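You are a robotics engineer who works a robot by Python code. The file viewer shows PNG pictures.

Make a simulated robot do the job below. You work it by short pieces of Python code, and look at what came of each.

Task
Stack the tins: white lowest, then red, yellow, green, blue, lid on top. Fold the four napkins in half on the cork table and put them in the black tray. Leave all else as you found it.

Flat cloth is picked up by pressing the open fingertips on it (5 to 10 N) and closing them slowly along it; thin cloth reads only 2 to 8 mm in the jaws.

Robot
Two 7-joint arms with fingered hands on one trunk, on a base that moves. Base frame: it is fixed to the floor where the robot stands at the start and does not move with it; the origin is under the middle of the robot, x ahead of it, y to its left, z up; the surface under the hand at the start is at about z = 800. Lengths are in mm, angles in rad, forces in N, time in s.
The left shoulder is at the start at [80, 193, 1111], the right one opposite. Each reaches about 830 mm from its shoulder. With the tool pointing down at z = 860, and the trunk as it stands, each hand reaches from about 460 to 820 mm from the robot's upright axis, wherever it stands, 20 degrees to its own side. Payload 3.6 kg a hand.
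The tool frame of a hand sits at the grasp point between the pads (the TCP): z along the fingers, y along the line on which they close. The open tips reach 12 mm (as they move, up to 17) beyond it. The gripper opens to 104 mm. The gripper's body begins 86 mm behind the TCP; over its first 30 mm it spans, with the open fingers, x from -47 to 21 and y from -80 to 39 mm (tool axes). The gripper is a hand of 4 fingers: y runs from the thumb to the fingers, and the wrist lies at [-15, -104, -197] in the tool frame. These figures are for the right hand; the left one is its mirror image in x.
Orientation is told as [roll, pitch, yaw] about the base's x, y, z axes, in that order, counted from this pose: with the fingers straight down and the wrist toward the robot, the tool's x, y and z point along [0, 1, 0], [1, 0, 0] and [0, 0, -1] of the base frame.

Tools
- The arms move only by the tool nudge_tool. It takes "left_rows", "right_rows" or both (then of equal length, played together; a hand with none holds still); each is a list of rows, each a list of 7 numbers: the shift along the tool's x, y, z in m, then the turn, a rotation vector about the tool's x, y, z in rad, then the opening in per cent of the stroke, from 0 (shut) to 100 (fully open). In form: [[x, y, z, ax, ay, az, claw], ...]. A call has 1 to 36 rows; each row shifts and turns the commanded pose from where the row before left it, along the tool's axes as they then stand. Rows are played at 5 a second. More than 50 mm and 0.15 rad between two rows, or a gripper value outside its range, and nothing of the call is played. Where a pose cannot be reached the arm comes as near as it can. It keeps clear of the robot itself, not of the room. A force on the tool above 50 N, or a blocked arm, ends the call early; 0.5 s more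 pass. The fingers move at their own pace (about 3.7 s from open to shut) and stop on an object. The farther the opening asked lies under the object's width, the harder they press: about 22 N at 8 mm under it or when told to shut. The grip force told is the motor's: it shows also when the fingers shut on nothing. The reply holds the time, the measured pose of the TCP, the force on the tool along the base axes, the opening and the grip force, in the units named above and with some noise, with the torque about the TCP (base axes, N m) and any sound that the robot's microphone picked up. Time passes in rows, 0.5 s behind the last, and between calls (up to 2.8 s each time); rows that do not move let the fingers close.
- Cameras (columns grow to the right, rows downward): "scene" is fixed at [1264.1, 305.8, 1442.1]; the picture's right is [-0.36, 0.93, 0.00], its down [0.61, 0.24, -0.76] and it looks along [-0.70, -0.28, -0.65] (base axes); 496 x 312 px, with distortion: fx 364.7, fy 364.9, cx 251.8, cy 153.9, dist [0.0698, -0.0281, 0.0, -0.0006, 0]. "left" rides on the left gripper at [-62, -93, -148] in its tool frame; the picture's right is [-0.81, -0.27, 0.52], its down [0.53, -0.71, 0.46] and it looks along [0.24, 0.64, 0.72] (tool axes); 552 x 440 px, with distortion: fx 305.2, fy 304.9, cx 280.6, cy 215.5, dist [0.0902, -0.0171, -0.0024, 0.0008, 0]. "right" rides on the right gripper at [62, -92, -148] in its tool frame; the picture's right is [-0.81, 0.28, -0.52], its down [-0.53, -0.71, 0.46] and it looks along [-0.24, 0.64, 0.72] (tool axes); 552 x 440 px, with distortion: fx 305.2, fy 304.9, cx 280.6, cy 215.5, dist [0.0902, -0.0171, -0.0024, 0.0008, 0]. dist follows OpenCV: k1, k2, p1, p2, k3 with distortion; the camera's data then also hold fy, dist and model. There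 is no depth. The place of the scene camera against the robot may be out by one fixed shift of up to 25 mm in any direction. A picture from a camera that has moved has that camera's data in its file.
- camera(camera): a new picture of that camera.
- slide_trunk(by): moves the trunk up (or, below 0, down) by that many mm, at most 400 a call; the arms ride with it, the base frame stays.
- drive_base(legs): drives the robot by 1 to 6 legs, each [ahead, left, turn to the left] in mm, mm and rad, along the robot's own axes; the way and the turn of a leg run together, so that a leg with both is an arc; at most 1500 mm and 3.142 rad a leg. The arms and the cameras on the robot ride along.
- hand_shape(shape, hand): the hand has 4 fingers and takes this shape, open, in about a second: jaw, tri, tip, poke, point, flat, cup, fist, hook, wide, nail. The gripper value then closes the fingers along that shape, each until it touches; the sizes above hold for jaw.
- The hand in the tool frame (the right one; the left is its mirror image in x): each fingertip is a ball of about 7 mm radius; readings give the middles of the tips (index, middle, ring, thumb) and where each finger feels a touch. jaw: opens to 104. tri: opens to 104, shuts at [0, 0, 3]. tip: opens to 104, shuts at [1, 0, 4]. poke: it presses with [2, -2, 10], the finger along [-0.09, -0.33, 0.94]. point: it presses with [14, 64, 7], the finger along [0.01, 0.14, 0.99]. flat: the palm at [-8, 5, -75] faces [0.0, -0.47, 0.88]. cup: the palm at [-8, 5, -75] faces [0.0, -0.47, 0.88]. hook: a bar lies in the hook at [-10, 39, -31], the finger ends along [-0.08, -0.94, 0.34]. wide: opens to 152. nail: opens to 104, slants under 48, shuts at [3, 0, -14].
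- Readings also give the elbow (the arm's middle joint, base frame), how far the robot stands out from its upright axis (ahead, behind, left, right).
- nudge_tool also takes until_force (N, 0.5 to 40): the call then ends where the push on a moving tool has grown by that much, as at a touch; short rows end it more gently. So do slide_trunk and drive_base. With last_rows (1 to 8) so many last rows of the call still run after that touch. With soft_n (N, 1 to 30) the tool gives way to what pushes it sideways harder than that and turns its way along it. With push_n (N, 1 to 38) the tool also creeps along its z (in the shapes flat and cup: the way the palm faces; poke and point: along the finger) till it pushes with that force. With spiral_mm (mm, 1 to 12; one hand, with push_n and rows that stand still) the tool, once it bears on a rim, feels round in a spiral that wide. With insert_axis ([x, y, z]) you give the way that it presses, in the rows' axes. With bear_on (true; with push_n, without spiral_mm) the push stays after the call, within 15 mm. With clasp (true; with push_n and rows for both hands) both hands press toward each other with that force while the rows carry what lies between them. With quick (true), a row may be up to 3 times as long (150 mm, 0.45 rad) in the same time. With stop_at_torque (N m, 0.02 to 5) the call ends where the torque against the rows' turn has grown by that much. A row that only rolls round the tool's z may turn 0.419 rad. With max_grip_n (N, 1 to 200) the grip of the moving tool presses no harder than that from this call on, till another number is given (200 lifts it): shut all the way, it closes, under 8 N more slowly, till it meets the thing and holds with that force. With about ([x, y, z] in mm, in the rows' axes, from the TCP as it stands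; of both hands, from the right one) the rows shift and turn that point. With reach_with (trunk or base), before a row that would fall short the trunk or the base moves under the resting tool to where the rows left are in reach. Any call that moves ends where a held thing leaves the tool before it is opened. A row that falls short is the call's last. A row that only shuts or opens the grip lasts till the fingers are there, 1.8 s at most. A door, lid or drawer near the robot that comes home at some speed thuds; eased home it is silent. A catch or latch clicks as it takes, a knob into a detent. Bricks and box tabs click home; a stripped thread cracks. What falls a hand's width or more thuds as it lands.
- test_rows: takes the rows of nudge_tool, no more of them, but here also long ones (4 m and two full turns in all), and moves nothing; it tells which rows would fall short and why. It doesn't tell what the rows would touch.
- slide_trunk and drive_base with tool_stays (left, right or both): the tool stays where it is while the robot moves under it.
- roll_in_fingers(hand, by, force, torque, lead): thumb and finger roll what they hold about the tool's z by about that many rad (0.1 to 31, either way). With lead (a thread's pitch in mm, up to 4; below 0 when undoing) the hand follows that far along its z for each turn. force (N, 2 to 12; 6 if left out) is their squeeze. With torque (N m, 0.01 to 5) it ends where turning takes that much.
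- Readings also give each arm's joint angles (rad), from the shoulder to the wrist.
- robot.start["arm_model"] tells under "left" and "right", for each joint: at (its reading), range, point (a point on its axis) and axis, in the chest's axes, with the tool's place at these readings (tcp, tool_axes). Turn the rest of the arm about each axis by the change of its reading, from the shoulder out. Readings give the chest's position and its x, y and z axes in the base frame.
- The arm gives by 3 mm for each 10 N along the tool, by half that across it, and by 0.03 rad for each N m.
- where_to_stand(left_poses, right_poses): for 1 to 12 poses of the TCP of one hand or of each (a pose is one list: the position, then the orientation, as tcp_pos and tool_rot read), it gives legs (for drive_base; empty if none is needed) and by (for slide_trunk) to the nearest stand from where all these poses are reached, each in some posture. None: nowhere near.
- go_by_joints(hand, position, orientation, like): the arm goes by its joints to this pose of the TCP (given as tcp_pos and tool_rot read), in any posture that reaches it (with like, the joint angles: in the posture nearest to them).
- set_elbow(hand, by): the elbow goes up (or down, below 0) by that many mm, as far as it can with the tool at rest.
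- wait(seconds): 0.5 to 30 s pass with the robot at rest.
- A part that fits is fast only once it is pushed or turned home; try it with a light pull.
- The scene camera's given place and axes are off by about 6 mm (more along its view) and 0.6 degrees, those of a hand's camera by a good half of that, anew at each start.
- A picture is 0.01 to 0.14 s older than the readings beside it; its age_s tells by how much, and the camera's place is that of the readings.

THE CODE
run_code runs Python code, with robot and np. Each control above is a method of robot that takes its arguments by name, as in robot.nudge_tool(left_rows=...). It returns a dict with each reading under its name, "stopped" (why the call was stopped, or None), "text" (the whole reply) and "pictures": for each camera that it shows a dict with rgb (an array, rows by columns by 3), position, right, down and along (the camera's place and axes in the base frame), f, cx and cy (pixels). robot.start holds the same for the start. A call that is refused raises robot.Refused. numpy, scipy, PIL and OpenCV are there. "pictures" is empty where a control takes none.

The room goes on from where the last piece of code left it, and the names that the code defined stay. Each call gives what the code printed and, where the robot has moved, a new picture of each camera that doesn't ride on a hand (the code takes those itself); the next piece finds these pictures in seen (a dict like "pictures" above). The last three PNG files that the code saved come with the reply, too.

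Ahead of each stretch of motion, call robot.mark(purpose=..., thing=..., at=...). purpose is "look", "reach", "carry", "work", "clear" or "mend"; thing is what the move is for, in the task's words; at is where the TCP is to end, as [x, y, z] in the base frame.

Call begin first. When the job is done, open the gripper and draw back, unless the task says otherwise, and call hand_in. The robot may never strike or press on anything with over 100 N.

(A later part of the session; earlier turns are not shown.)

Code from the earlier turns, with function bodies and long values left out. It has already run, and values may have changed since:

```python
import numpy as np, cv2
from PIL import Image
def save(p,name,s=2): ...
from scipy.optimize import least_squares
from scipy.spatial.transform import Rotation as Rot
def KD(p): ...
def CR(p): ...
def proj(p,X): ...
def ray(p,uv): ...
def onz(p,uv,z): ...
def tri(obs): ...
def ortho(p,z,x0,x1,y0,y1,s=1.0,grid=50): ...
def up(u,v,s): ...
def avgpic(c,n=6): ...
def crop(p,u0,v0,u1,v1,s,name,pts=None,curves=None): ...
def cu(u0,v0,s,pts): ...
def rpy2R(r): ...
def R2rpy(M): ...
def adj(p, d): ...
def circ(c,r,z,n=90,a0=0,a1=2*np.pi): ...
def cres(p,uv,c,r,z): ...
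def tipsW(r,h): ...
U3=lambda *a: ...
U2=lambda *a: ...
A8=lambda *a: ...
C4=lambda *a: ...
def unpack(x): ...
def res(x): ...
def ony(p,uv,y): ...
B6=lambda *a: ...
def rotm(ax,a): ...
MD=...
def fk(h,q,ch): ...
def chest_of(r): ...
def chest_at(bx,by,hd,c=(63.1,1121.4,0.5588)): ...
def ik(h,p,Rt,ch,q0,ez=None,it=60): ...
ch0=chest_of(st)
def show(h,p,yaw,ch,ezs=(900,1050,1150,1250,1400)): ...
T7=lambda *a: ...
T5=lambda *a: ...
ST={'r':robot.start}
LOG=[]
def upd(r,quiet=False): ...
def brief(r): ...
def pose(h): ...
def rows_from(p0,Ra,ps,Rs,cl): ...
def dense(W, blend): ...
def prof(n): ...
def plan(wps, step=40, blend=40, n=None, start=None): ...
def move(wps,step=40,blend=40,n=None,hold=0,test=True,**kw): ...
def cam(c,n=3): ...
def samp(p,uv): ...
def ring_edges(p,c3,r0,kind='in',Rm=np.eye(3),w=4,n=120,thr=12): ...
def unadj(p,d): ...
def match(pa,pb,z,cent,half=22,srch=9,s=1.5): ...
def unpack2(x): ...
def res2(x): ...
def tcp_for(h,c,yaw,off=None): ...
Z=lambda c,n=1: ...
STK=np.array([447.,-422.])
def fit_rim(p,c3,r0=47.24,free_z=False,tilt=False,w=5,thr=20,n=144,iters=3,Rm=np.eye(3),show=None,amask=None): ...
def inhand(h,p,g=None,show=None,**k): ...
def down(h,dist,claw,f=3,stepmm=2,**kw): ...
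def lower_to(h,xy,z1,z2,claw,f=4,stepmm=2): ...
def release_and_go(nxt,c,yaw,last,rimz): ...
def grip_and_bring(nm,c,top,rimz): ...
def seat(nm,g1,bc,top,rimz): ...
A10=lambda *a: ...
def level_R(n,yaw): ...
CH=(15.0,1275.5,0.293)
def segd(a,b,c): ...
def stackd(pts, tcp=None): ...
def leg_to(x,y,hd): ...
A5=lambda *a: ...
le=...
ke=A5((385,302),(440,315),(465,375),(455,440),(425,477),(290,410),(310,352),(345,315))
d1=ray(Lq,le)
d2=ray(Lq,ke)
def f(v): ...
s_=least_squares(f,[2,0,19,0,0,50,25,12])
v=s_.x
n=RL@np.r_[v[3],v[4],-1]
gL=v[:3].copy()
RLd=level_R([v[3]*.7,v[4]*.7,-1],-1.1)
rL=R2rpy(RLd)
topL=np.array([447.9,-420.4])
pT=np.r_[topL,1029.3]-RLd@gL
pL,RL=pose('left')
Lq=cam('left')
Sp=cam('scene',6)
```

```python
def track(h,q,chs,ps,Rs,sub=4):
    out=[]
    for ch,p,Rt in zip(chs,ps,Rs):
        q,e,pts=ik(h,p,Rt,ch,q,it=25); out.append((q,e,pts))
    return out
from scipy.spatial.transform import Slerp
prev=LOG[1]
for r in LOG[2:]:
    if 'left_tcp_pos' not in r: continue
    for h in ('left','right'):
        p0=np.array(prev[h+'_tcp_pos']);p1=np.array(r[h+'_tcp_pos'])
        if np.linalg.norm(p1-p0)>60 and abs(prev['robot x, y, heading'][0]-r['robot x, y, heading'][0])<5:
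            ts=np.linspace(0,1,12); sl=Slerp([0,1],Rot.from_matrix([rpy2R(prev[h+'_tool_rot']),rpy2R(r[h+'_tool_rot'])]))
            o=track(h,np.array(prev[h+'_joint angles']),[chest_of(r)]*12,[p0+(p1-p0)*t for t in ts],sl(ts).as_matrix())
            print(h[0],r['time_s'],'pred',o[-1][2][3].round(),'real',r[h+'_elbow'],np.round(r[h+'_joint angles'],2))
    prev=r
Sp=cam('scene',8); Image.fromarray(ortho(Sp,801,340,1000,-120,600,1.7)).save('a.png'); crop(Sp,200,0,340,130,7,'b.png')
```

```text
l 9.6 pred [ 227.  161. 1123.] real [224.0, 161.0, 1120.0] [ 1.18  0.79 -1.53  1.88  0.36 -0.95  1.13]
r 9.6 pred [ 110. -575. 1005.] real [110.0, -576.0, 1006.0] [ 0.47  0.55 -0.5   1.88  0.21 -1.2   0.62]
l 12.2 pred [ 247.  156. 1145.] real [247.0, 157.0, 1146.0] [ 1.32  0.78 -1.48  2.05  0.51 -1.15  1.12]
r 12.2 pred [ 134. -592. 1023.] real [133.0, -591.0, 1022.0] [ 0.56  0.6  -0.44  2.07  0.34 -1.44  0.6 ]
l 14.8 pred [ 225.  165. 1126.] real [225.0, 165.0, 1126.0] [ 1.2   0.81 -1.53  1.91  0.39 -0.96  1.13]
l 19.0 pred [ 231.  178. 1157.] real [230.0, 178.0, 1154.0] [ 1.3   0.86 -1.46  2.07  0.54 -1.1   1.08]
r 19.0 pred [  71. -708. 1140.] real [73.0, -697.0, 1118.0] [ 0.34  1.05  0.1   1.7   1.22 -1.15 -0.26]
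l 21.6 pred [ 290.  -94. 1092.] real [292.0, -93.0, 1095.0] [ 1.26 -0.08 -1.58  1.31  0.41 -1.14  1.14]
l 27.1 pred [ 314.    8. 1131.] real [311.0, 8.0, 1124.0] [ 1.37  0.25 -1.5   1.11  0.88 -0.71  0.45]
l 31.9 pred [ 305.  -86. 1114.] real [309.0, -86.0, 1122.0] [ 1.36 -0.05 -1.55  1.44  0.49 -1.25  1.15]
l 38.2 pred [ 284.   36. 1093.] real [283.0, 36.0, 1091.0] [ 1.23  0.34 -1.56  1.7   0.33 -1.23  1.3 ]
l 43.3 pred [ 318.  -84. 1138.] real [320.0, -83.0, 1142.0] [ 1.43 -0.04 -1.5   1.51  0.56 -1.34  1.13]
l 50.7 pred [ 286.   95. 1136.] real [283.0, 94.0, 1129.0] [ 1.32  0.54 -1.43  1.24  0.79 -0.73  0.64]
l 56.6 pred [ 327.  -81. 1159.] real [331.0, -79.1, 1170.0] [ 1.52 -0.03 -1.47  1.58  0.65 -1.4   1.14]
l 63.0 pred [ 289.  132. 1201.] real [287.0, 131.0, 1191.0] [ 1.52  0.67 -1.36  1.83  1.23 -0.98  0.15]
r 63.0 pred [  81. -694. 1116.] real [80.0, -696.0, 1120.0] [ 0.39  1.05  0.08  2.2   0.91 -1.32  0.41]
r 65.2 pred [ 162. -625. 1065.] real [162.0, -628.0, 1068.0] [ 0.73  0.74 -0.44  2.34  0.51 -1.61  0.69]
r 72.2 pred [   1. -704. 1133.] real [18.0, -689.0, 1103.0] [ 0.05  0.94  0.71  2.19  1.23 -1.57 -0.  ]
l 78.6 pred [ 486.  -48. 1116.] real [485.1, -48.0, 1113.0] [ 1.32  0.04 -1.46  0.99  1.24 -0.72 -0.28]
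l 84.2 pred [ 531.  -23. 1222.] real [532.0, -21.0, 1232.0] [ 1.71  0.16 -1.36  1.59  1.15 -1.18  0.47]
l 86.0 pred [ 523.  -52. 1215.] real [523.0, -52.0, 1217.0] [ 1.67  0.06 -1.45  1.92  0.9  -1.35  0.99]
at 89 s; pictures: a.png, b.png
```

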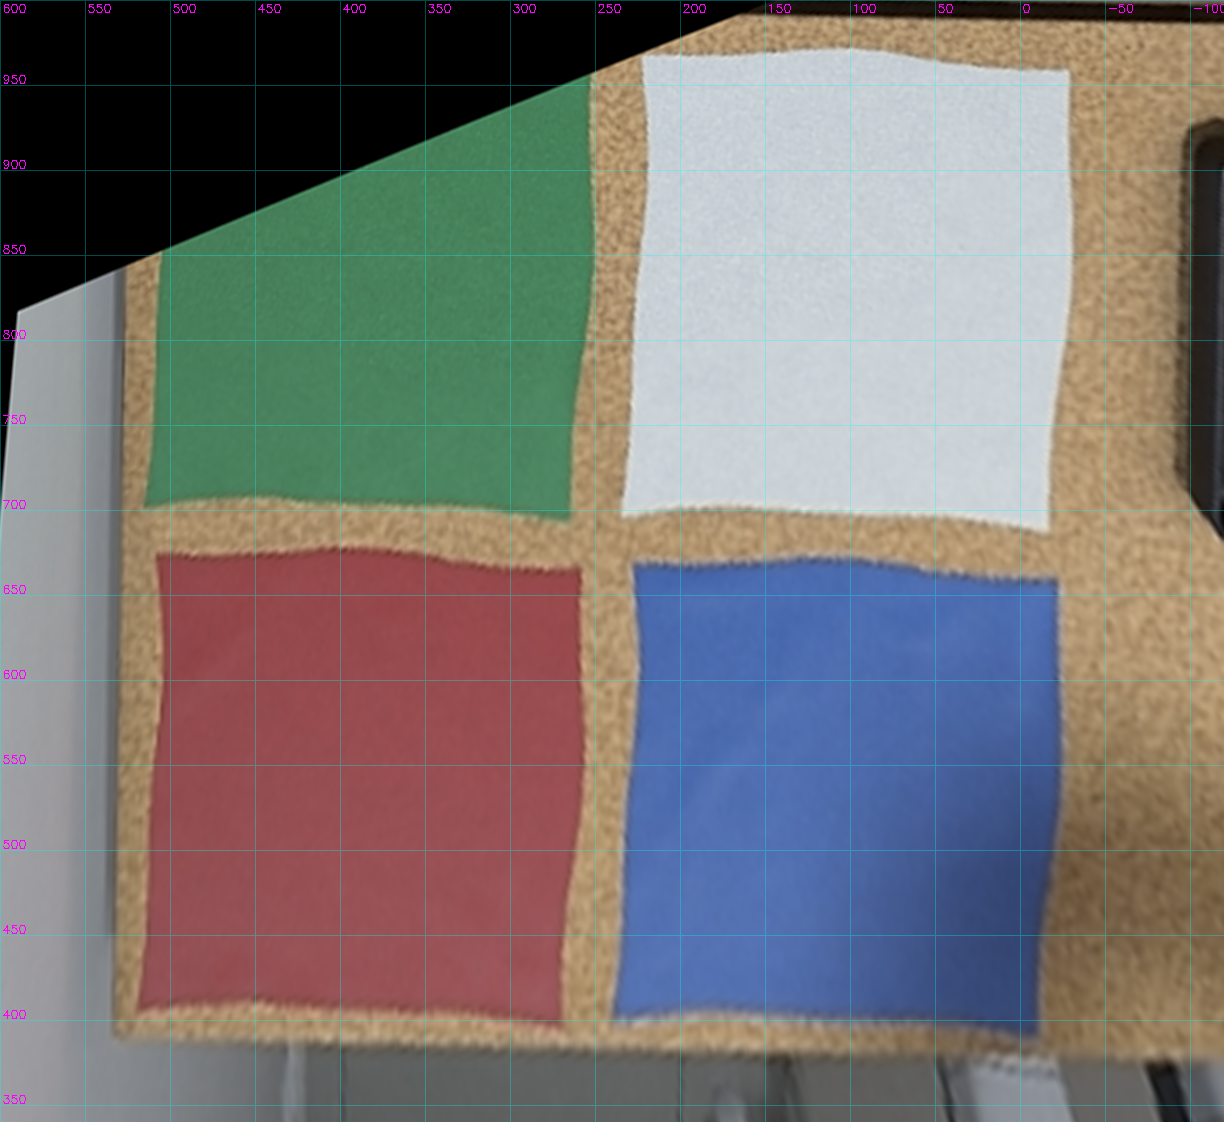

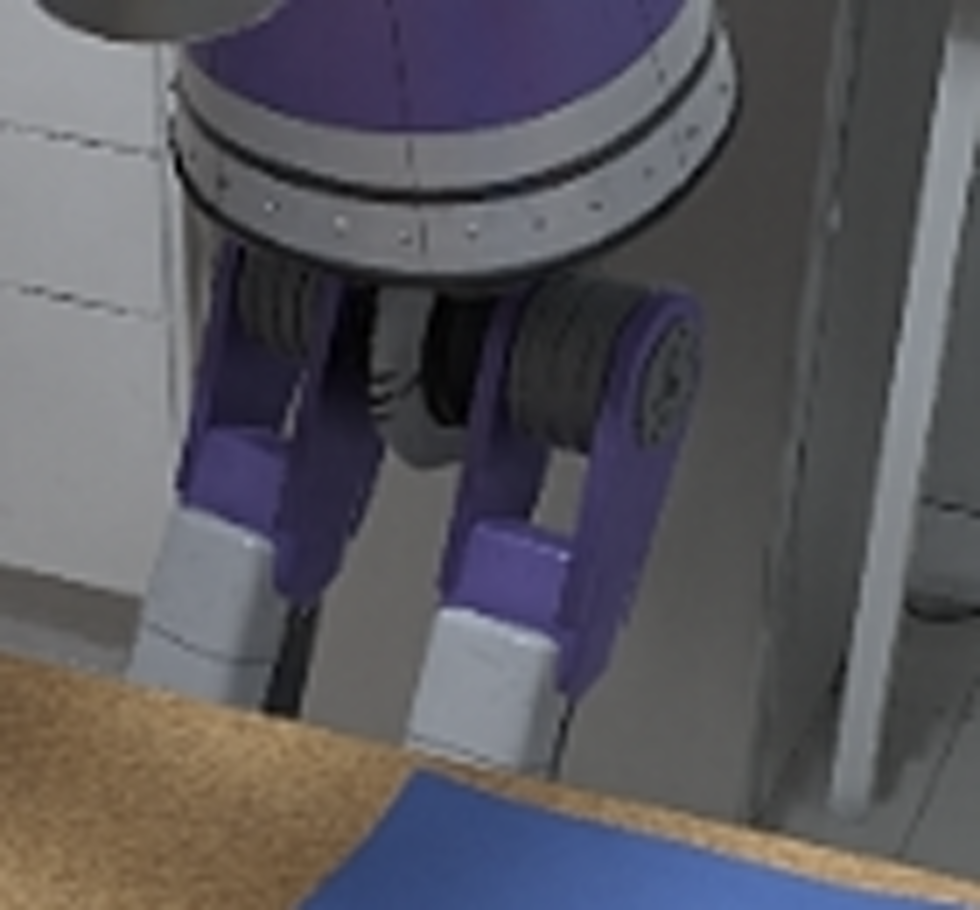

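```python
B7=lambda *a: cu(200,0,7,a)
bx,by,bh=ST['r']['robot x, y, heading']; Zb=rotm((0,0,1),bh)
def thigh(ob):
    f=lambda v:np.concatenate([proj(Sp,np.array([bx,by,0])+Zb@[v[0],y,v[1]])-u for y,u in zip((-v[3],-v[2],v[2],v[3]),ob)])
    s=least_squares(f,[50,750,40,100]); print(s.x,s.fun)
thigh(B7((185,508),(272,545),(447,610),(555,645))); thigh(B7((145,625),(245,662),(415,735),(525,768)))
m=MD['left']; q=m['at'].copy(); q[3]=0.035; t,Rm,pts,axs=fk('left',q,ch0); print('max reach',np.linalg.norm(pts[5]-pts[1]))
def simseq(q0,seq,verbose=True):
    # seq: list of (label, base, {hand:(pos,rpy)}) in world; interpolated linearly in the robot frame
    q={h:np.array(q0[h]) for h in q0}; prevs=None
    for lab,B,ps in seq:
        Zb=rotm((0,0,1),B[2]); o=np.array([B[0],B[1],0])
        rel={h:np.r_[Zb.T@(np.array(p,float)-o),np.array(r,float)-[0,0,B[2]]] for h,(p,r) in ps.items()}
        if prevs is None: prevs=(np.array(B,float),rel)
        txt=''
        for h in ps:
            dmin=1e9;ymax=-1e9;emax=0
            for t in np.linspace(0,1,9)[1:]:
                Bt=prevs[0]+(np.array(B)-prevs[0])*t; v=prevs[1][h]+(rel[h]-prevs[1][h])*t
                p=np.r_[Bt[:2],0]+rotm((0,0,1),Bt[2])@v[:3]; Rt=rpy2R(v[3:]+[0,0,Bt[2]])
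                q[h],e,pts=ik(h,p,Rt,chest_at(*Bt,CH),q[h],it=25)
                dmin=min(dmin,stackd(pts,p)); ymax=max(ymax,pts[3][1],pts[5][1]); emax=max(emax,e)
            txt+=' | %s err %.0f elb %s j4 %.2f j2 %.2f j6 %.2f %s'%(h[0],emax,pts[3].round().astype(int),q[h][3],q[h][1],q[h][5],'stack %.0f'%dmin if h=='right' else 'ymax %.0f'%ymax)
        if verbose: print(lab.ljust(8)+txt)
        prevs=(np.array(B,float),rel)
    return q
def both(x,yc,z,sp=205,pitch=0,yaw=0): return {'left':((x,yc+sp/2,z),(0,pitch,yaw)),'right':((x,yc-sp/2,z),(0,pitch,yaw))}
B1=(50,90,0);B2=(190,-110,-0.15)
for ezL,ezR in ((1000,1200),(1050,1200),(1000,1230)):
    ps=both(420,110,830); q0={}
    for h,ez in (('left',ezL),('right',ezR)):
        q0[h],e,pts=ik(h,np.array(ps[h][0],float),rpy2R(ps[h][1]),chest_at(*B1,CH),MD['left']['at'],ez,150)
    print(ezL,ezR)
    cyc=[('pinch',B1,both(420,110,812)),('apex',B1,both(525,105,900)),('lay',B1,both(635,100,825)),('regrip',B1,both(540,105,812)),('lift',B1,both(640,100,985)),
      ('drive',B2,both(800,-245,985,pitch=-0.15)),('touch',B2,both(860,-245,935,pitch=-0.15)),('laid',B2,both(755,-245,830)),('up',B2,both(720,-200,930)),('back',B1,both(520,110,930))]
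    simseq(q0,cyc+cyc[:1])
```

```text
[-17.086 723.     58.393 123.42 ] [-0.382  0.204  0.364 -0.186  0.356 -0.223 -0.338  0.205]
[ 13.628 662.633  58.717 128.581] [ 0.267 -0.195 -0.193  0.029  0.084 -0.64  -0.146  0.779]
max reach 600.8135726913459
1000 1200
pinch    | l err 0 elb [115 436 998] j4 2.09 j2 0.57 j6 -1.27 ymax 436 | r err 0 elb [ 358 -231 1188] j4 2.05 j2 0.49 j6 -1.25 stack 212
apex     | l err 0 elb [ 214  408 1014] j4 1.96 j2 0.47 j6 -1.47 ymax 433 | r err 0 elb [ 366 -239 1269] j4 1.94 j2 0.52 j6 -1.03 stack 217
lay      | l err 0 elb [ 274  351 1030] j4 1.29 j2 0.28 j6 -1.08 ymax 402 | r err 0 elb [ 383 -178 1213] j4 1.27 j2 0.31 j6 -0.66 stack 255
regrip   | l err 0 elb [ 201  392 1001] j4 1.69 j2 0.42 j6 -1.19 ymax 392 | r err 0 elb [ 370 -215 1205] j4 1.67 j2 0.44 j6 -0.92 stack 231
lift     | l err 0 elb [ 312  365 1071] j4 1.58 j2 0.32 j6 -1.51 ymax 391 | r err 0 elb [ 373 -213 1321] j4 1.56 j2 0.43 j6 -0.81 stack 240
drive    | l err 0 elb [ 489   77 1064] j4 1.53 j2 0.18 j6 -1.47 ymax 330 | r err 0 elb [ 447 -488 1305] j4 1.45 j2 0.55 j6 -0.55 stack 189
touch    | l err 0 elb [ 502   52 1082] j4 1.12 j2 0.11 j6 -1.17 ymax 75 | r err 0 elb [ 484 -427 1257] j4 0.98 j2 0.32 j6 -0.35 stack 173
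laid     | l err 0 elb [ 444   76 1022] j4 1.33 j2 0.16 j6 -1.24 ymax 76 | r err 0 elb [ 459 -466 1218] j4 1.26 j2 0.46 j6 -0.46 stack 93
up       | l err 0 elb [ 443  126 1026] j4 1.79 j2 0.31 j6 -1.59 ymax 126 | r err 0 elb [ 448 -490 1288] j4 1.68 j2 0.56 j6 -0.72 stack 99
back     | l err 0 elb [ 222  415 1021] j4 2.04 j2 0.49 j6 -1.56 ymax 415 | r err 0 elb [ 362 -248 1279] j4 2.00 j2 0.56 j6 -1.09 stack 150
pinch    | l err 0 elb [117 438 999] j4 2.09 j2 0.58 j6 -1.28 ymax 438 | r err 0 elb [ 354 -236 1183] j4 2.05 j2 0.51 j6 -1.26 stack 206
1050 1200
pinch    | l err 0 elb [ 179  480 1046] j4 2.09 j2 0.77 j6 -1.28 ymax 480 | r err 0 elb [ 358 -231 1188] j4 2.05 j2 0.49 j6 -1.25 stack 212
apex     | l err 0 elb [ 253  457 1072] j4 1.96 j2 0.67 j6 -1.38 ymax 478 | r err 0 elb [ 366 -239 1269] j4 1.94 j2 0.52 j6 -1.03 stack 217
lay      | l err 0 elb [ 299  386 1067] j4 1.29 j2 0.42 j6 -1.02 ymax 450 | r err 0 elb [ 383 -178 1213] j4 1.27 j2 0.31 j6 -0.66 stack 255
regrip   | l err 0 elb [ 243  435 1046] j4 1.69 j2 0.59 j6 -1.14 ymax 435 | r err 0 elb [ 370 -215 1205] j4 1.67 j2 0.44 j6 -0.92 stack 231
lift     | l err 0 elb [ 328  409 1119] j4 1.58 j2 0.49 j6 -1.40 ymax 434 | r err 0 elb [ 373 -213 1321] j4 1.56 j2 0.43 j6 -0.81 stack 240
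drive    | l err 0 elb [ 518  114 1108] j4 1.53 j2 0.33 j6 -1.43 ymax 374 | r err 0 elb [ 447 -488 1305] j4 1.45 j2 0.55 j6 -0.55 stack 189
touch    | l err 0 elb [ 524   79 1113] j4 1.12 j2 0.22 j6 -1.15 ymax 111 | r err 0 elb [ 484 -427 1257] j4 0.98 j2 0.32 j6 -0.35 stack 173
laid     | l err 0 elb [ 480  105 1056] j4 1.33 j2 0.29 j6 -1.22 ymax 105 | r err 0 elb [ 459 -466 1218] j4 1.26 j2 0.46 j6 -0.46 stack 93
up       | l err 0 elb [ 481  169 1077] j4 1.79 j2 0.50 j6 -1.52 ymax 169 | r err 0 elb [ 448 -490 1288] j4 1.68 j2 0.56 j6 -0.72 stack 99
back     | l err 0 elb [ 257  466 1083] j4 2.04 j2 0.70 j6 -1.45 ymax 466 | r err 0 elb [ 362 -248 1279] j4 2.00 j2 0.56 j6 -1.09 stack 150
pinch    | l err 0 elb [ 180  481 1047] j4 2.09 j2 0.77 j6 -1.28 ymax 481 | r err 0 elb [ 354 -236 1183] j4 2.05 j2 0.51 j6 -1.26 stack 206
1000 1230
pinch    | l err 0 elb [115 436 998] j4 2.09 j2 0.57 j6 -1.27 ymax 436 | r err 0 elb [ 377 -200 1216] j4 2.05 j2 0.38 j6 -1.21 stack 247
apex     | l err 0 elb [ 214  408 1014] j4 1.96 j2 0.47 j6 -1.47 ymax 433 | r err 0 elb [ 377 -209 1305] j4 1.94 j2 0.41 j6 -0.92 stack 253
lay      | l err 0 elb [ 274  351 1030] j4 1.29 j2 0.28 j6 -1.08 ymax 402 | r err 0 elb [ 392 -153 1237] j4 1.27 j2 0.22 j6 -0.56 stack 285
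regrip   | l err 0 elb [ 201  392 1001] j4 1.69 j2 0.42 j6 -1.19 ymax 392 | r err 0 elb [ 383 -189 1232] j4 1.67 j2 0.34 j6 -0.85 stack 262
lift     | l err 0 elb [ 312  365 1071] j4 1.58 j2 0.32 j6 -1.51 ymax 391 | r err 0 elb [ 374 -179 1360] j4 1.56 j2 0.31 j6 -0.63 stack 271
drive    | l err 0 elb [ 489   77 1064] j4 1.53 j2 0.18 j6 -1.47 ymax 330 | r err 0 elb [ 458 -462 1337] j4 1.46 j2 0.44 j6 -0.42 stack 199
touch    | l err 0 elb [ 502   52 1082] j4 1.12 j2 0.11 j6 -1.17 ymax 75 | r err 0 elb [ 492 -405 1278] j4 0.98 j2 0.22 j6 -0.22 stack 187
laid     | l err 0 elb [ 444   76 1022] j4 1.33 j2 0.16 j6 -1.24 ymax 76 | r err 0 elb [ 470 -452 1235] j4 1.26 j2 0.40 j6 -0.39 stack 102
up       | l err 0 elb [ 443  126 1026] j4 1.79 j2 0.31 j6 -1.59 ymax 126 | r err 0 elb [ 457 -470 1315] j4 1.68 j2 0.47 j6 -0.62 stack 108
back     | l err 0 elb [ 222  415 1021] j4 2.04 j2 0.49 j6 -1.56 ymax 415 | r err 0 elb [ 369 -228 1309] j4 2.00 j2 0.48 j6 -1.01 stack 159
pinch    | l err 0 elb [117 438 999] j4 2.09 j2 0.58 j6 -1.28 ymax 438 | r err 0 elb [ 369 -215 1204] j4 2.05 j2 0.43 j6 -1.23 stack 230
at 89 s; pictures: none, as the robot has not moved
```

```python
r=ST['r']; Bc=tuple(r['robot x, y, heading']); qn={h:np.array(r[h+'_joint angles']) for h in ('left','right')}
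def toW(B,rel): return np.r_[B[:2],0]+rotm((0,0,1),B[2])@np.array(rel,float)
B1=(20,90,0)
seq=[('now',Bc,{'left':(r['left_tcp_pos'],r['left_tool_rot']),'right':(r['right_tcp_pos'],r['right_tool_rot'])}),
 ('up',Bc,{'left':((446,-420,1090),(0,0,-1.1)),'right':((385,-610,1100),(0,0,-0.1))}),
 ('ret',Bc,{'left':(toW(Bc,(400,125,950)),(0,0,Bc[2])),'right':(toW(Bc,(330,-380,1105)),(0,0,0))}),
 ('drive',B1,{'left':(toW(B1,(400,125,950)),(0,0,0)),'right':(toW(B1,(330,-380,1105)),(0,0,0.24))}),
 ('pinch',B1,both(420,112,812))]
q=simseq(qn,seq); print(q)
for B3,x0_ in (((30,200,0.15),425),((30,230,0.0),425),((310,200,0.15),725),((330,150,0.3),725)):
    print(B3)
    for ezL in (900,):
        ps=both(x0_,385,830,195,yaw=0.1); q0={}
        for h,ez in (('left',ezL),('right',1200)):
            q0[h],e,pts=ik(h,np.array(ps[h][0],float),rpy2R(ps[h][1]),chest_at(*B3,CH),MD['left']['at'],ez,150)
        cyc=[('pinch',B3,both(x0_,385,812,195,yaw=.1)),('apex',B3,both(x0_+105,380,900,195,yaw=.1)),('lay',B3,both(x0_+215,375,825,195,yaw=.1)),('regrip',B3,both(x0_+120,380,812,195,yaw=.1)),('lift',B3,both(x0_+180,300,985,195,yaw=.1)),
        ('drive',(270,-110,-0.1),both(830,-250,985)),('touch',(270,-110,-0.1),both(870,-250,935)),('laid',(270,-110,-0.1),both(755,-250,830))]
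        simseq(q0,cyc)
```

```text
now      | l err 0 elb [ 516  -49 1206] j4 1.89 j2 0.07 j6 -1.32 ymax -49 | r err 0 elb [  52 -599 1107] j4 2.17 j2 0.97 j6 -1.55 stack 159
up       | l err 0 elb [ 518  -57 1233] j4 1.88 j2 0.05 j6 -1.39 ymax -50 | r err 0 elb [  54 -605 1116] j4 2.25 j2 1.00 j6 -1.63 stack 156
ret      | l err 0 elb [ 462  206 1175] j4 2.32 j2 0.91 j6 -1.44 ymax 206 | r err 0 elb [  50 -600 1110] j4 2.29 j2 0.97 j6 -1.68 stack 150
drive    | l err 0 elb [ 248  510 1175] j4 2.32 j2 0.91 j6 -1.44 ymax 510 | r err 0 elb [  40 -372 1110] j4 2.29 j2 0.97 j6 -1.68 stack 67
pinch    | l err 0 elb [ 235  487 1115] j4 2.00 j2 0.80 j6 -1.19 ymax 508 | r err 0 elb [  94 -187  971] j4 1.97 j2 0.33 j6 -1.31 stack 142
{'left': array([ 1.172,  0.801, -1.683,  2.004,  0.164, -1.192,  1.588]), 'right': array([ 0.346,  0.329, -0.63 ,  1.967, -0.117, -1.308,  0.724])}
(30, 200, 0.15)
pinch    | l err 0 elb [ 49 400 957] j4 1.90 j2 -0.01 j6 -1.22 ymax 487 | r err 0 elb [ 393   45 1188] j4 1.77 j2 0.12 j6 -1.26 stack 442
apex     | l err 0 elb [166 413 986] j4 1.73 j2 -0.02 j6 -1.43 ymax 486 | r err 0 elb [ 406   19 1260] j4 1.66 j2 0.21 j6 -1.07 stack 440
lay      | l err 0 elb [ 251  422 1045] j4 0.92 j2 -0.03 j6 -0.95 ymax 481 | r err 0 elb [ 391   66 1188] j4 0.94 j2 0.06 j6 -0.70 stack 444
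regrip   | l err 0 elb [160 413 983] j4 1.44 j2 -0.01 j6 -1.12 ymax 482 | r err 0 elb [ 396   41 1196] j4 1.39 j2 0.14 j6 -0.93 stack 441
lift     | l err 0 elb [ 248  376 1041] j4 1.53 j2 -0.16 j6 -1.53 ymax 472 | r err 0 elb [ 394  -52 1322] j4 1.65 j2 0.44 j6 -0.90 stack 422
drive    | l err 0 elb [ 489  -50 1037] j4 1.59 j2 -0.35 j6 -1.57 ymax 335 | r err 0 elb [ 517 -509 1324] j4 1.63 j2 0.68 j6 -0.64 stack 232
touch    | l err 0 elb [ 506  -40 1044] j4 1.33 j2 -0.31 j6 -1.36 ymax -40 | r err 0 elb [ 547 -476 1288] j4 1.36 j2 0.55 j6 -0.52 stack 223
laid     | l err 0 elb [386 -25 981] j4 1.61 j2 -0.29 j6 -1.22 ymax -25 | r err 0 elb [ 502 -525 1220] j4 1.69 j2 0.76 j6 -0.67 stack 109
(30, 230, 0.0)
pinch    | l err 0 elb [ 44 417 957] j4 2.01 j2 -0.04 j6 -1.21 ymax 487 | r err 0 elb [ 366   38 1187] j4 1.75 j2 0.07 j6 -1.20 stack 439
apex     | l err 0 elb [168 428 974] j4 1.87 j2 -0.00 j6 -1.47 ymax 486 | r err 0 elb [ 377   22 1258] j4 1.61 j2 0.13 j6 -1.00 stack 439
lay      | l err 0 elb [ 249  433 1017] j4 1.16 j2 0.02 j6 -1.05 ymax 481 | r err 0 elb [ 360   85 1178] j4 0.80 j2 -0.08 j6 -0.63 stack 451
regrip   | l err 0 elb [158 428 971] j4 1.60 j2 -0.00 j6 -1.16 ymax 482 | r err 0 elb [ 368   47 1194] j4 1.32 j2 0.04 j6 -0.86 stack 450
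lift     | l err 0 elb [ 257  387 1025] j4 1.68 j2 -0.12 j6 -1.60 ymax 472 | r err 0 elb [ 364  -36 1322] j4 1.56 j2 0.31 j6 -0.82 stack 435
drive    | l err 0 elb [ 489  -51 1037] j4 1.59 j2 -0.35 j6 -1.57 ymax 335 | r err 0 elb [ 518 -507 1328] j4 1.63 j2 0.67 j6 -0.63 stack 232
touch    | l err 0 elb [ 506  -41 1044] j4 1.33 j2 -0.31 j6 -1.36 ymax -41 | r err 0 elb [ 548 -474 1290] j4 1.36 j2 0.54 j6 -0.51 stack 225
laid     | l err 0 elb [385 -27 981] j4 1.61 j2 -0.30 j6 -1.22 ymax -27 | r err 0 elb [ 504 -524 1221] j4 1.69 j2 0.75 j6 -0.66 stack 109
(310, 200, 0.15)
pinch    | l err 0 elb [347 405 958] j4 1.84 j2 0.00 j6 -1.21 ymax 487 | r err 0 elb [ 674   40 1188] j4 1.71 j2 0.14 j6 -1.21 stack 440
apex     | l err 0 elb [462 417 994] j4 1.64 j2 -0.01 j6 -1.40 ymax 486 | r err 0 elb [ 686   19 1256] j4 1.58 j2 0.22 j6 -1.03 stack 440
lay      | l err 0 elb [ 553  427 1069] j4 0.73 j2 -0.02 j6 -0.87 ymax 481 | r err 0 elb [ 665   78 1176] j4 0.77 j2 0.02 j6 -0.66 stack 444
regrip   | l err 0 elb [458 417 992] j4 1.35 j2 -0.01 j6 -1.09 ymax 482 | r err 0 elb [ 675   44 1193] j4 1.30 j2 0.13 j6 -0.88 stack 442
lift     | l err 0 elb [ 541  379 1054] j4 1.42 j2 -0.16 j6 -1.49 ymax 472 | r err 0 elb [ 676  -46 1316] j4 1.56 j2 0.42 j6 -0.87 stack 436
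drive    | l err 0 elb [ 490  -49 1037] j4 1.59 j2 -0.34 j6 -1.58 ymax 334 | r err 0 elb [ 516 -511 1321] j4 1.63 j2 0.69 j6 -0.65 stack 237
touch    | l err 0 elb [ 506  -38 1044] j4 1.33 j2 -0.30 j6 -1.37 ymax -38 | r err 0 elb [ 546 -478 1285] j4 1.36 j2 0.56 j6 -0.53 stack 221
laid     | l err 0 elb [386 -24 980] j4 1.61 j2 -0.28 j6 -1.23 ymax -24 | r err 0 elb [ 501 -526 1218] j4 1.69 j2 0.76 j6 -0.67 stack 108
(330, 150, 0.3)
pinch    | l err 0 elb [360 369 962] j4 1.74 j2 0.01 j6 -1.22 ymax 487 | r err 0 elb [ 712   53 1188] j4 1.72 j2 0.12 j6 -1.30 stack 412
apex     | l err 0 elb [ 468  386 1005] j4 1.53 j2 -0.03 j6 -1.37 ymax 486 | r err 0 elb [ 730   17 1258] j4 1.65 j2 0.25 j6 -1.13 stack 412
lay      | l err 0 elb [ 568  407 1110] j4 0.42 j2 -0.06 j6 -0.73 ymax 481 | r err 0 elb [ 713   51 1189] j4 0.96 j2 0.12 j6 -0.76 stack 412
regrip   | l err 0 elb [ 467  386 1004] j4 1.23 j2 -0.03 j6 -1.06 ymax 482 | r err 0 elb [ 718   37 1196] j4 1.37 j2 0.17 j6 -0.99 stack 412
lift     | l err 0 elb [ 541  352 1063] j4 1.35 j2 -0.19 j6 -1.45 ymax 472 | r err 0 elb [ 726  -66 1320] j4 1.69 j2 0.51 j6 -1.00 stack 411
drive    | l err 0 elb [ 489  -51 1037] j4 1.59 j2 -0.35 j6 -1.57 ymax 334 | r err 0 elb [ 516 -511 1321] j4 1.63 j2 0.69 j6 -0.65 stack 237
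touch    | l err 0 elb [ 506  -41 1044] j4 1.33 j2 -0.31 j6 -1.36 ymax -41 | r err 0 elb [ 546 -478 1285] j4 1.36 j2 0.56 j6 -0.53 stack 221
laid     | l err 0 elb [385 -27 981] j4 1.61 j2 -0.30 j6 -1.22 ymax -27 | r err 0 elb [ 501 -526 1218] j4 1.69 j2 0.76 j6 -0.67 stack 108
at 89 s; pictures: none, as the robot has not moved
```

```python
q0={'right':q['right']}
ps=both(420,112,812)
q0['left'],e,pts=ik('left',np.array(ps['left'][0],float),rpy2R(ps['left'][1]),chest_at(*B1,CH),MD['left']['at'],965,150)
for B2 in ((290,40,-0.45),(280,0,-0.35),(290,80,-0.55)):
    print(B2)
    yw=-0.15
    def relpose(B,Bt,ps): # same pose in the robot frame
        o={}
        for h,(p,r_) in ps.items():
            rel=rotm((0,0,1),Bt[2]).T@(np.array(p,float)-[Bt[0],Bt[1],0]); o[h]=(toW(B,rel),np.array(r_)+[0,0,B[2]-Bt[2]])
        return o
    cyc=[('pinch',B1,both(420,112,812)),('lay',B1,both(635,100,825)),('regrip',B1,both(540,105,812)),('lift',B1,both(540,105,985)),
      ('drive',B2,relpose(B2,B1,both(540,105,985))),('over',B2,both(850,-245,975,pitch=-0.15,yaw=yw)),('touch',B2,both(860,-245,935,pitch=-0.15,yaw=yw)),('laid',B2,both(755,-245,830,yaw=yw)),('up',B2,relpose(B2,(300,90,0),both(740,110,930))),('back',(300,90,0),both(740,110,930)),('pinch',(300,90,0),both(720,110,812))]
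    print(cyc[4][2]['right'][0],cyc[4][2]['left'][0])
    simseq(q0,cyc)
```

```text
(290, 40, -0.45)
[ 720.173 -264.971  985.   ] [809.341 -80.38  985.   ]
pinch    | l err 0 elb [ 59 355 965] j4 2.00 j2 0.27 j6 -1.25 ymax 355 | r err 0 elb [  94 -187  971] j4 1.97 j2 0.33 j6 -1.31 stack 356
lay      | l err 0 elb [ 252  297 1028] j4 1.11 j2 0.08 j6 -1.04 ymax 349 | r err 0 elb [ 263 -126 1037] j4 1.09 j2 0.13 j6 -1.03 stack 293
regrip   | l err 0 elb [167 326 981] j4 1.57 j2 0.17 j6 -1.17 ymax 326 | r err 0 elb [ 187 -159  991] j4 1.55 j2 0.23 j6 -1.18 stack 294
lift     | l err 0 elb [ 226  326 1011] j4 1.90 j2 0.17 j6 -1.71 ymax 330 | r err 0 elb [ 242 -160 1026] j4 1.88 j2 0.23 j6 -1.70 stack 282
drive    | l err 0 elb [ 578  163 1011] j4 1.90 j2 0.17 j6 -1.71 ymax 308 | r err 0 elb [ 381 -282 1026] j4 1.88 j2 0.23 j6 -1.70 stack 100
over     | l err 0 elb [ 575  105 1024] j4 1.62 j2 0.01 j6 -1.55 ymax 156 | r err 0 elb [ 438 -304 1086] j4 1.19 j2 0.21 j6 -1.10 stack 74
touch    | l err 0 elb [ 569  112 1018] j4 1.53 j2 0.02 j6 -1.42 ymax 112 | r err 0 elb [ 443 -293 1083] j4 1.05 j2 0.17 j6 -0.97 stack 78
laid     | l err 0 elb [501 129 980] j4 1.57 j2 -0.02 j6 -1.40 ymax 129 | r err 0 elb [ 364 -302 1028] j4 1.27 j2 0.31 j6 -1.01 stack 56
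up       | l err 0 elb [518 227 979] j4 2.15 j2 0.28 j6 -1.64 ymax 227 | r err 0 elb [ 306 -256  984] j4 2.11 j2 0.26 j6 -1.67 stack 63
back     | l err 0 elb [424 357 979] j4 2.15 j2 0.28 j6 -1.64 ymax 357 | r err 0 elb [ 443 -169  984] j4 2.11 j2 0.26 j6 -1.67 stack 153
pinch    | l err 0 elb [363 362 968] j4 1.94 j2 0.30 j6 -1.25 ymax 363 | r err 0 elb [ 386 -179  970] j4 1.91 j2 0.30 j6 -1.29 stack 198
(280, 0, -0.35)
[ 738.47  -260.502  985.   ] [808.764 -67.931 985.   ]
pinch    | l err 0 elb [ 59 355 965] j4 2.00 j2 0.27 j6 -1.25 ymax 355 | r err 0 elb [  94 -187  971] j4 1.97 j2 0.33 j6 -1.31 stack 356
lay      | l err 0 elb [ 252  297 1028] j4 1.11 j2 0.08 j6 -1.04 ymax 349 | r err 0 elb [ 263 -126 1037] j4 1.09 j2 0.13 j6 -1.03 stack 293
regrip   | l err 0 elb [167 326 981] j4 1.57 j2 0.17 j6 -1.17 ymax 326 | r err 0 elb [ 187 -159  991] j4 1.55 j2 0.23 j6 -1.18 stack 294
lift     | l err 0 elb [ 226  326 1011] j4 1.90 j2 0.17 j6 -1.71 ymax 330 | r err 0 elb [ 242 -160 1026] j4 1.88 j2 0.23 j6 -1.70 stack 282
drive    | l err 0 elb [ 554  151 1011] j4 1.90 j2 0.17 j6 -1.71 ymax 305 | r err 0 elb [ 403 -311 1026] j4 1.88 j2 0.23 j6 -1.70 stack 69
over     | l err 0 elb [ 557   92 1024] j4 1.62 j2 0.01 j6 -1.51 ymax 144 | r err 0 elb [ 440 -337 1070] j4 1.34 j2 0.26 j6 -1.17 stack 40
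touch    | l err 0 elb [ 551   97 1018] j4 1.52 j2 0.02 j6 -1.38 ymax 97 | r err 0 elb [ 442 -327 1065] j4 1.21 j2 0.23 j6 -1.04 stack 41
laid     | l err 0 elb [481 115 979] j4 1.59 j2 -0.00 j6 -1.37 ymax 115 | r err 0 elb [ 360 -337 1016] j4 1.41 j2 0.36 j6 -1.06 stack 32
up       | l err 0 elb [487 208 979] j4 2.15 j2 0.27 j6 -1.64 ymax 208 | r err 0 elb [ 326 -293  984] j4 2.11 j2 0.26 j6 -1.67 stack 39
back     | l err 0 elb [423 356 979] j4 2.15 j2 0.27 j6 -1.64 ymax 356 | r err 0 elb [ 443 -170  984] j4 2.11 j2 0.26 j6 -1.67 stack 122
pinch    | l err 0 elb [362 361 968] j4 1.94 j2 0.29 j6 -1.25 ymax 362 | r err 0 elb [ 386 -179  970] j4 1.91 j2 0.30 j6 -1.29 stack 197
(290, 80, -0.55)
[ 687.578 -266.393  985.   ] [794.729 -91.626 985.   ]
pinch    | l err 0 elb [ 59 355 965] j4 2.00 j2 0.27 j6 -1.25 ymax 355 | r err 0 elb [  94 -187  971] j4 1.97 j2 0.33 j6 -1.31 stack 356
lay      | l err 0 elb [ 252  297 1028] j4 1.11 j2 0.08 j6 -1.04 ymax 349 | r err 0 elb [ 263 -126 1037] j4 1.09 j2 0.13 j6 -1.03 stack 293
regrip   | l err 0 elb [167 326 981] j4 1.57 j2 0.17 j6 -1.17 ymax 326 | r err 0 elb [ 187 -159  991] j4 1.55 j2 0.23 j6 -1.18 stack 294
lift     | l err 0 elb [ 226  326 1011] j4 1.90 j2 0.17 j6 -1.71 ymax 330 | r err 0 elb [ 242 -160 1026] j4 1.88 j2 0.23 j6 -1.70 stack 282
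drive    | l err 0 elb [ 589  173 1011] j4 1.90 j2 0.17 j6 -1.71 ymax 310 | r err 0 elb [ 349 -249 1026] j4 1.88 j2 0.23 j6 -1.70 stack 134
over     | l err 0 elb [ 586  115 1029] j4 1.58 j2 0.01 j6 -1.56 ymax 167 | r err 0 elb [ 440 -263 1118] j4 0.91 j2 0.11 j6 -0.99 stack 108
touch    | l err 0 elb [ 581  122 1022] j4 1.48 j2 0.03 j6 -1.44 ymax 122 | r err 0 elb [ 452 -251 1123] j4 0.71 j2 0.06 j6 -0.84 stack 126
laid     | l err 0 elb [516 139 985] j4 1.51 j2 -0.03 j6 -1.42 ymax 139 | r err 0 elb [ 374 -262 1050] j4 1.02 j2 0.22 j6 -0.94 stack 81
up       | l err 0 elb [535 243 979] j4 2.15 j2 0.28 j6 -1.64 ymax 243 | r err 0 elb [ 277 -217  984] j4 2.11 j2 0.27 j6 -1.67 stack 86
back     | l err 0 elb [423 357 979] j4 2.15 j2 0.28 j6 -1.64 ymax 357 | r err 0 elb [ 444 -170  984] j4 2.11 j2 0.27 j6 -1.67 stack 183
pinch    | l err 0 elb [363 362 968] j4 1.94 j2 0.30 j6 -1.25 ymax 363 | r err 0 elb [ 386 -180  971] j4 1.91 j2 0.30 j6 -1.29 stack 197
at 89 s; pictures: none, as the robot has not moved
```

```python
def clear(pts,tcp):
    best=1e9
    for a,b,ra,rb in [(pts[1],pts[3],55,55),(pts[3],pts[3],76,76),(pts[3],pts[5],60,52),(pts[5],tcp,45,30)]:
        for t in np.linspace(0,1,15):
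            X=a+t*(b-a); rr=np.linalg.norm(X[:2]-STK)
            d=min(np.hypot(max(rr-50,0),max(X[2]-1032,0)),np.hypot(max(rr-12,0),max(X[2]-1055,0)))
            best=min(best,d-(ra+t*(rb-ra)))
    return best
for ez in (900,1200,1240):
    qq,e,pts=ik('right',np.array([420,10,812.]),rpy2R([0,0,0]),chest_at(*B1,CH),MD['left']['at'] if ez>1000 else q['right'],ez,200); print(ez,qq,pts[3])
    for B2 in ((290,80,-0.55),(290,40,-0.45),(290,0,-0.35),(290,-50,-0.25),(270,-110,-0.1),(300,-60,-0.1),(300,0,-0.2)):
        q_=qq.copy(); o=[]
        for (x_,z_,pt) in ((800,985,0),(860,935,-0.15),(800,870,-0.07),(755,830,0),(755,900,0)):
            for k in range(2): q_,e,pts=ik('right',np.array([x_,-348,z_*1.]),rpy2R([0,pt,-0.1]),chest_at(*B2,CH),q_,it=40)
            o.append('%3.0f(%.1f,%.0f)'%(clear(pts,np.array([x_,-348,z_*1.])),q_[3],e))
        ql,e,ptl=ik('left',np.array([860,-143,935.]),rpy2R([0,-0.15,-0.1]),chest_at(*B2,CH),q0['left'])
        print('  ',B2,*o,pts[3].round(),'L',round(e),ql[[1,3]])
```

```text
900 [ 0.189  0.039 -0.356  1.966 -0.224 -1.248  0.362] [  48.971 -104.537  956.434]
   (290, 80, -0.55)  64(1.1,0)  89(0.7,0)  57(0.9,0)  41(1.0,0)  43(1.2,0) [ 387. -242. 1046.] L 0 [-0.063  1.46 ]
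   (290, 40, -0.45)  25(1.3,0)  42(1.0,0)  34(1.2,0)  25(1.3,0)  21(1.4,0) [ 383. -269. 1020.] L 0 [-0.066  1.509]
   (290, 0, -0.35)  -7(1.5,0)   9(1.3,0)  14(1.4,0)   8(1.4,0)   3(1.6,0) [ 382. -296. 1002.] L 0 [-0.063  1.546]
   (290, -50, -0.25) -36(1.7,0) -22(1.4,0) -12(1.6,0) -13(1.6,0) -18(1.8,0) [ 383. -326.  987.] L 0 [-0.036  1.6  ]
   (270, -110, -0.1) -64(1.8,0) -56(1.5,0) -45(1.6,0) -40(1.7,0) -45(1.9,0) [ 386. -361.  978.] L 0 [-0.031  1.517]
   (300, -60, -0.1) -49(1.9,0) -35(1.7,0) -26(1.7,0) -23(1.8,0) -30(1.9,0) [ 386. -341.  977.] L 0 [-0.129  1.527]
   (300, 0, -0.2) -20(1.7,0)  -1(1.5,0)   7(1.6,0)   1(1.6,0)  -5(1.8,0) [ 384. -308.  991.] L 0 [-0.181  1.438]
1200 [ 1.691  0.459 -2.333  1.967  0.299 -1.161  2.147] [ 335.421 -221.797 1199.998]
   (290, 80, -0.55) 170(1.1,0) 127(0.7,0)  88(0.9,0)  62(1.0,0) 106(1.2,0) [ 428. -334. 1283.] L 0 [-0.063  1.46 ]
   (290, 40, -0.45) 189(1.3,0) 155(1.0,0)  91(1.2,0)  54(1.3,0) 101(1.4,0) [ 431. -394. 1282.] L 0 [-0.066  1.509]
   (290, 0, -0.35) 192(1.5,0) 153(1.3,0)  94(1.4,0)  58(1.4,0) 105(1.6,0) [ 453. -436. 1292.] L 0 [-0.063  1.546]
   (290, -50, -0.25) 193(1.7,0) 157(1.4,0) 101(1.6,0)  66(1.6,0) 108(1.8,0) [ 481. -480. 1295.] L 0 [-0.036  1.6  ]
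   (270, -110, -0.1) 193(1.8,0) 164(1.5,0) 110(1.6,0)  75(1.7,0) 112(1.9,0) [ 513. -518. 1292.] L 0 [-0.031  1.517]
   (300, -60, -0.1) 194(1.9,0) 164(1.7,0) 109(1.7,0)  74(1.8,0) 111(1.9,0) [ 502. -506. 1293.] L 0 [-0.129  1.527]
   (300, 0, -0.2) 190(1.7,0) 153(1.5,0)  97(1.6,0)  61(1.6,0) 104(1.8,0) [ 461. -461. 1289.] L 0 [-0.181  1.438]
1240 [ 1.847  0.284 -2.56   1.967  0.333 -1.085  2.404] [ 357.653 -174.612 1239.994]
   (290, 80, -0.55) 171(1.1,0) 127(0.7,0)  88(0.9,0)  63(1.0,0) 106(1.2,0) [ 429. -334. 1284.] L 0 [-0.063  1.46 ]
   (290, 40, -0.45) 188(1.3,0) 156(1.0,0)  90(1.2,0)  54(1.3,0) 101(1.4,0) [ 430. -395. 1280.] L 0 [-0.066  1.509]
   (290, 0, -0.35) 192(1.5,0) 153(1.3,0)  94(1.4,0)  58(1.4,0) 105(1.6,0) [ 453. -435. 1293.] L 0 [-0.063  1.546]
   (290, -50, -0.25) 195(1.7,0) 160(1.4,0) 103(1.6,0)  68(1.6,0) 110(1.8,0) [ 484. -477. 1299.] L 0 [-0.036  1.6  ]
   (270, -110, -0.1) 198(1.8,0) 169(1.5,0) 115(1.6,0)  80(1.7,0) 116(1.9,0) [ 521. -508. 1305.] L 0 [-0.031  1.517]
   (300, -60, -0.1) 194(1.9,0) 165(1.7,0) 110(1.7,0)  74(1.8,0) 111(1.9,0) [ 502. -505. 1294.] L 0 [-0.129  1.527]
   (300, 0, -0.2) 190(1.7,0) 154(1.5,0)  97(1.6,0)  61(1.6,0) 104(1.8,0) [ 461. -460. 1289.] L 0 [-0.181  1.438]
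at 89 s; pictures: none, as the robot has not moved
```

```python
pL,RL=pose('left')
robot.mark(purpose='clear',thing='lid',at=[520,-235,1060])
upd(robot.nudge_tool(left_rows=Z(42,1)),True)
r=move({'left':[([pL[0],pL[1],1092],-1.1,42),([500,-300,1092],-0.8,36),([525,-225,1050],-0.6,36)],
        'right':[(list(toW(Bc,(335,-385,1110))),0.0,70)]},step=38,blend=22)
Lq=cam('left'); save(Lq,'a.png'); Sp=cam('scene',6); crop(Sp,70,0,180,105,8,'b.png')
def jpath(h,qa,qb,ch):
    for t in np.linspace(0,1,9):
        tc,Rm,pts,axs=fk(h,qa+(qb-qa)*t,ch); print('  ',tc.round(),'elb',pts[3].round(),'clear %.0f'%clear(pts,tc))
ch=chest_of(r)
pLt=toW(Bc,(400,125,900)); qL,e,pts=ik('left',pLt,rpy2R([0,0,Bc[2]]),ch,q0['left']); print(pLt,qL,e); jpath('left',np.array(r['left_joint angles']),qL,ch)
qq,e,pts=ik('right',np.array([420,10,812.]),rpy2R([0,0,0]),chest_at(*B1,CH),MD['left']['at'],1195,200)
qR,e,pts=ik('right',np.array([420,10,900.]),rpy2R([0,0,0]),chest_at(*B1,CH),qq); print(qR,e); jpath('right',np.array(r['right_joint angles']),qR,chest_at(*B1,CH))
```

```text
t 92.4 stopped: None | base [140.7, -147.2, -0.242] chest [161.8, -152.5, 1276.3] out [450.0, 260.0, 420.0, 530.0]
  l [524.3, -225.2, 1049.7] [-0.002, 0.0, -0.602] F [0.0, -0.2, 0.1] w 37.1 g 0.0 elb [518.0, 125.0, 1208.0]
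  r [374.0, -601.1, 1109.9] [0.003, 0.002, -0.002] F [0.1, 0.4, 0.0] w 106.0 g 0.0 elb [56.0, -603.0, 1112.0]
   + left joints allow a turn about the tool's z of : [4.189, -1.745]
   + right joints allow a turn about the tool's z of : [1.222, -1.92]
[ 559.  -121.7  900. ] [ 0.294  0.269 -0.37   2.246 -0.014 -1.56   0.45 ] 5.794787681494905e-08
   [ 524. -226. 1050.] elb [ 518.  124. 1208.] clear 132
   [ 522. -248. 1048.] elb [ 509.  115. 1167.] clear 110
   [ 525. -263. 1045.] elb [ 493.  107. 1126.] clear 98
   [ 533. -269. 1040.] elb [ 470.  101. 1088.] clear 96
   [ 544. -264. 1029.] elb [ 441.   96. 1053.] clear 106
   [ 557. -247. 1010.] elb [ 406.   94. 1022.] clear 127
   [ 567. -217.  981.] elb [365.  93. 997.] clear 157
   [ 569. -175.  943.] elb [320.  93. 978.] clear 195
   [ 559. -122.  900.] elb [272.  94. 967.] clear 238
[ 1.881  0.551 -2.251  2.188  0.477 -1.245  2.045] 4.9595296426820256e-08
   [ 346. -296. 1108.] elb [  38. -373. 1112.] clear 105
   [ 387. -226. 1075.] elb [  80. -359. 1091.] clear 131
   [ 417. -144. 1054.] elb [ 127. -342. 1081.] clear 186
   [ 432.  -60. 1039.] elb [ 176. -323. 1083.] clear 168
   [ 431.   13. 1023.] elb [ 221. -304. 1098.] clear 139
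   [419.  65. 999.] elb [ 262. -286. 1124.] clear 126
   [407.  86. 965.] elb [ 295. -270. 1160.] clear 133
   [405.  68. 928.] elb [ 319. -257. 1204.] clear 159
   [420.  10. 900.] elb [ 332. -246. 1256.] clear 199
at 92 s; pictures: scene, a.png, b.png
```

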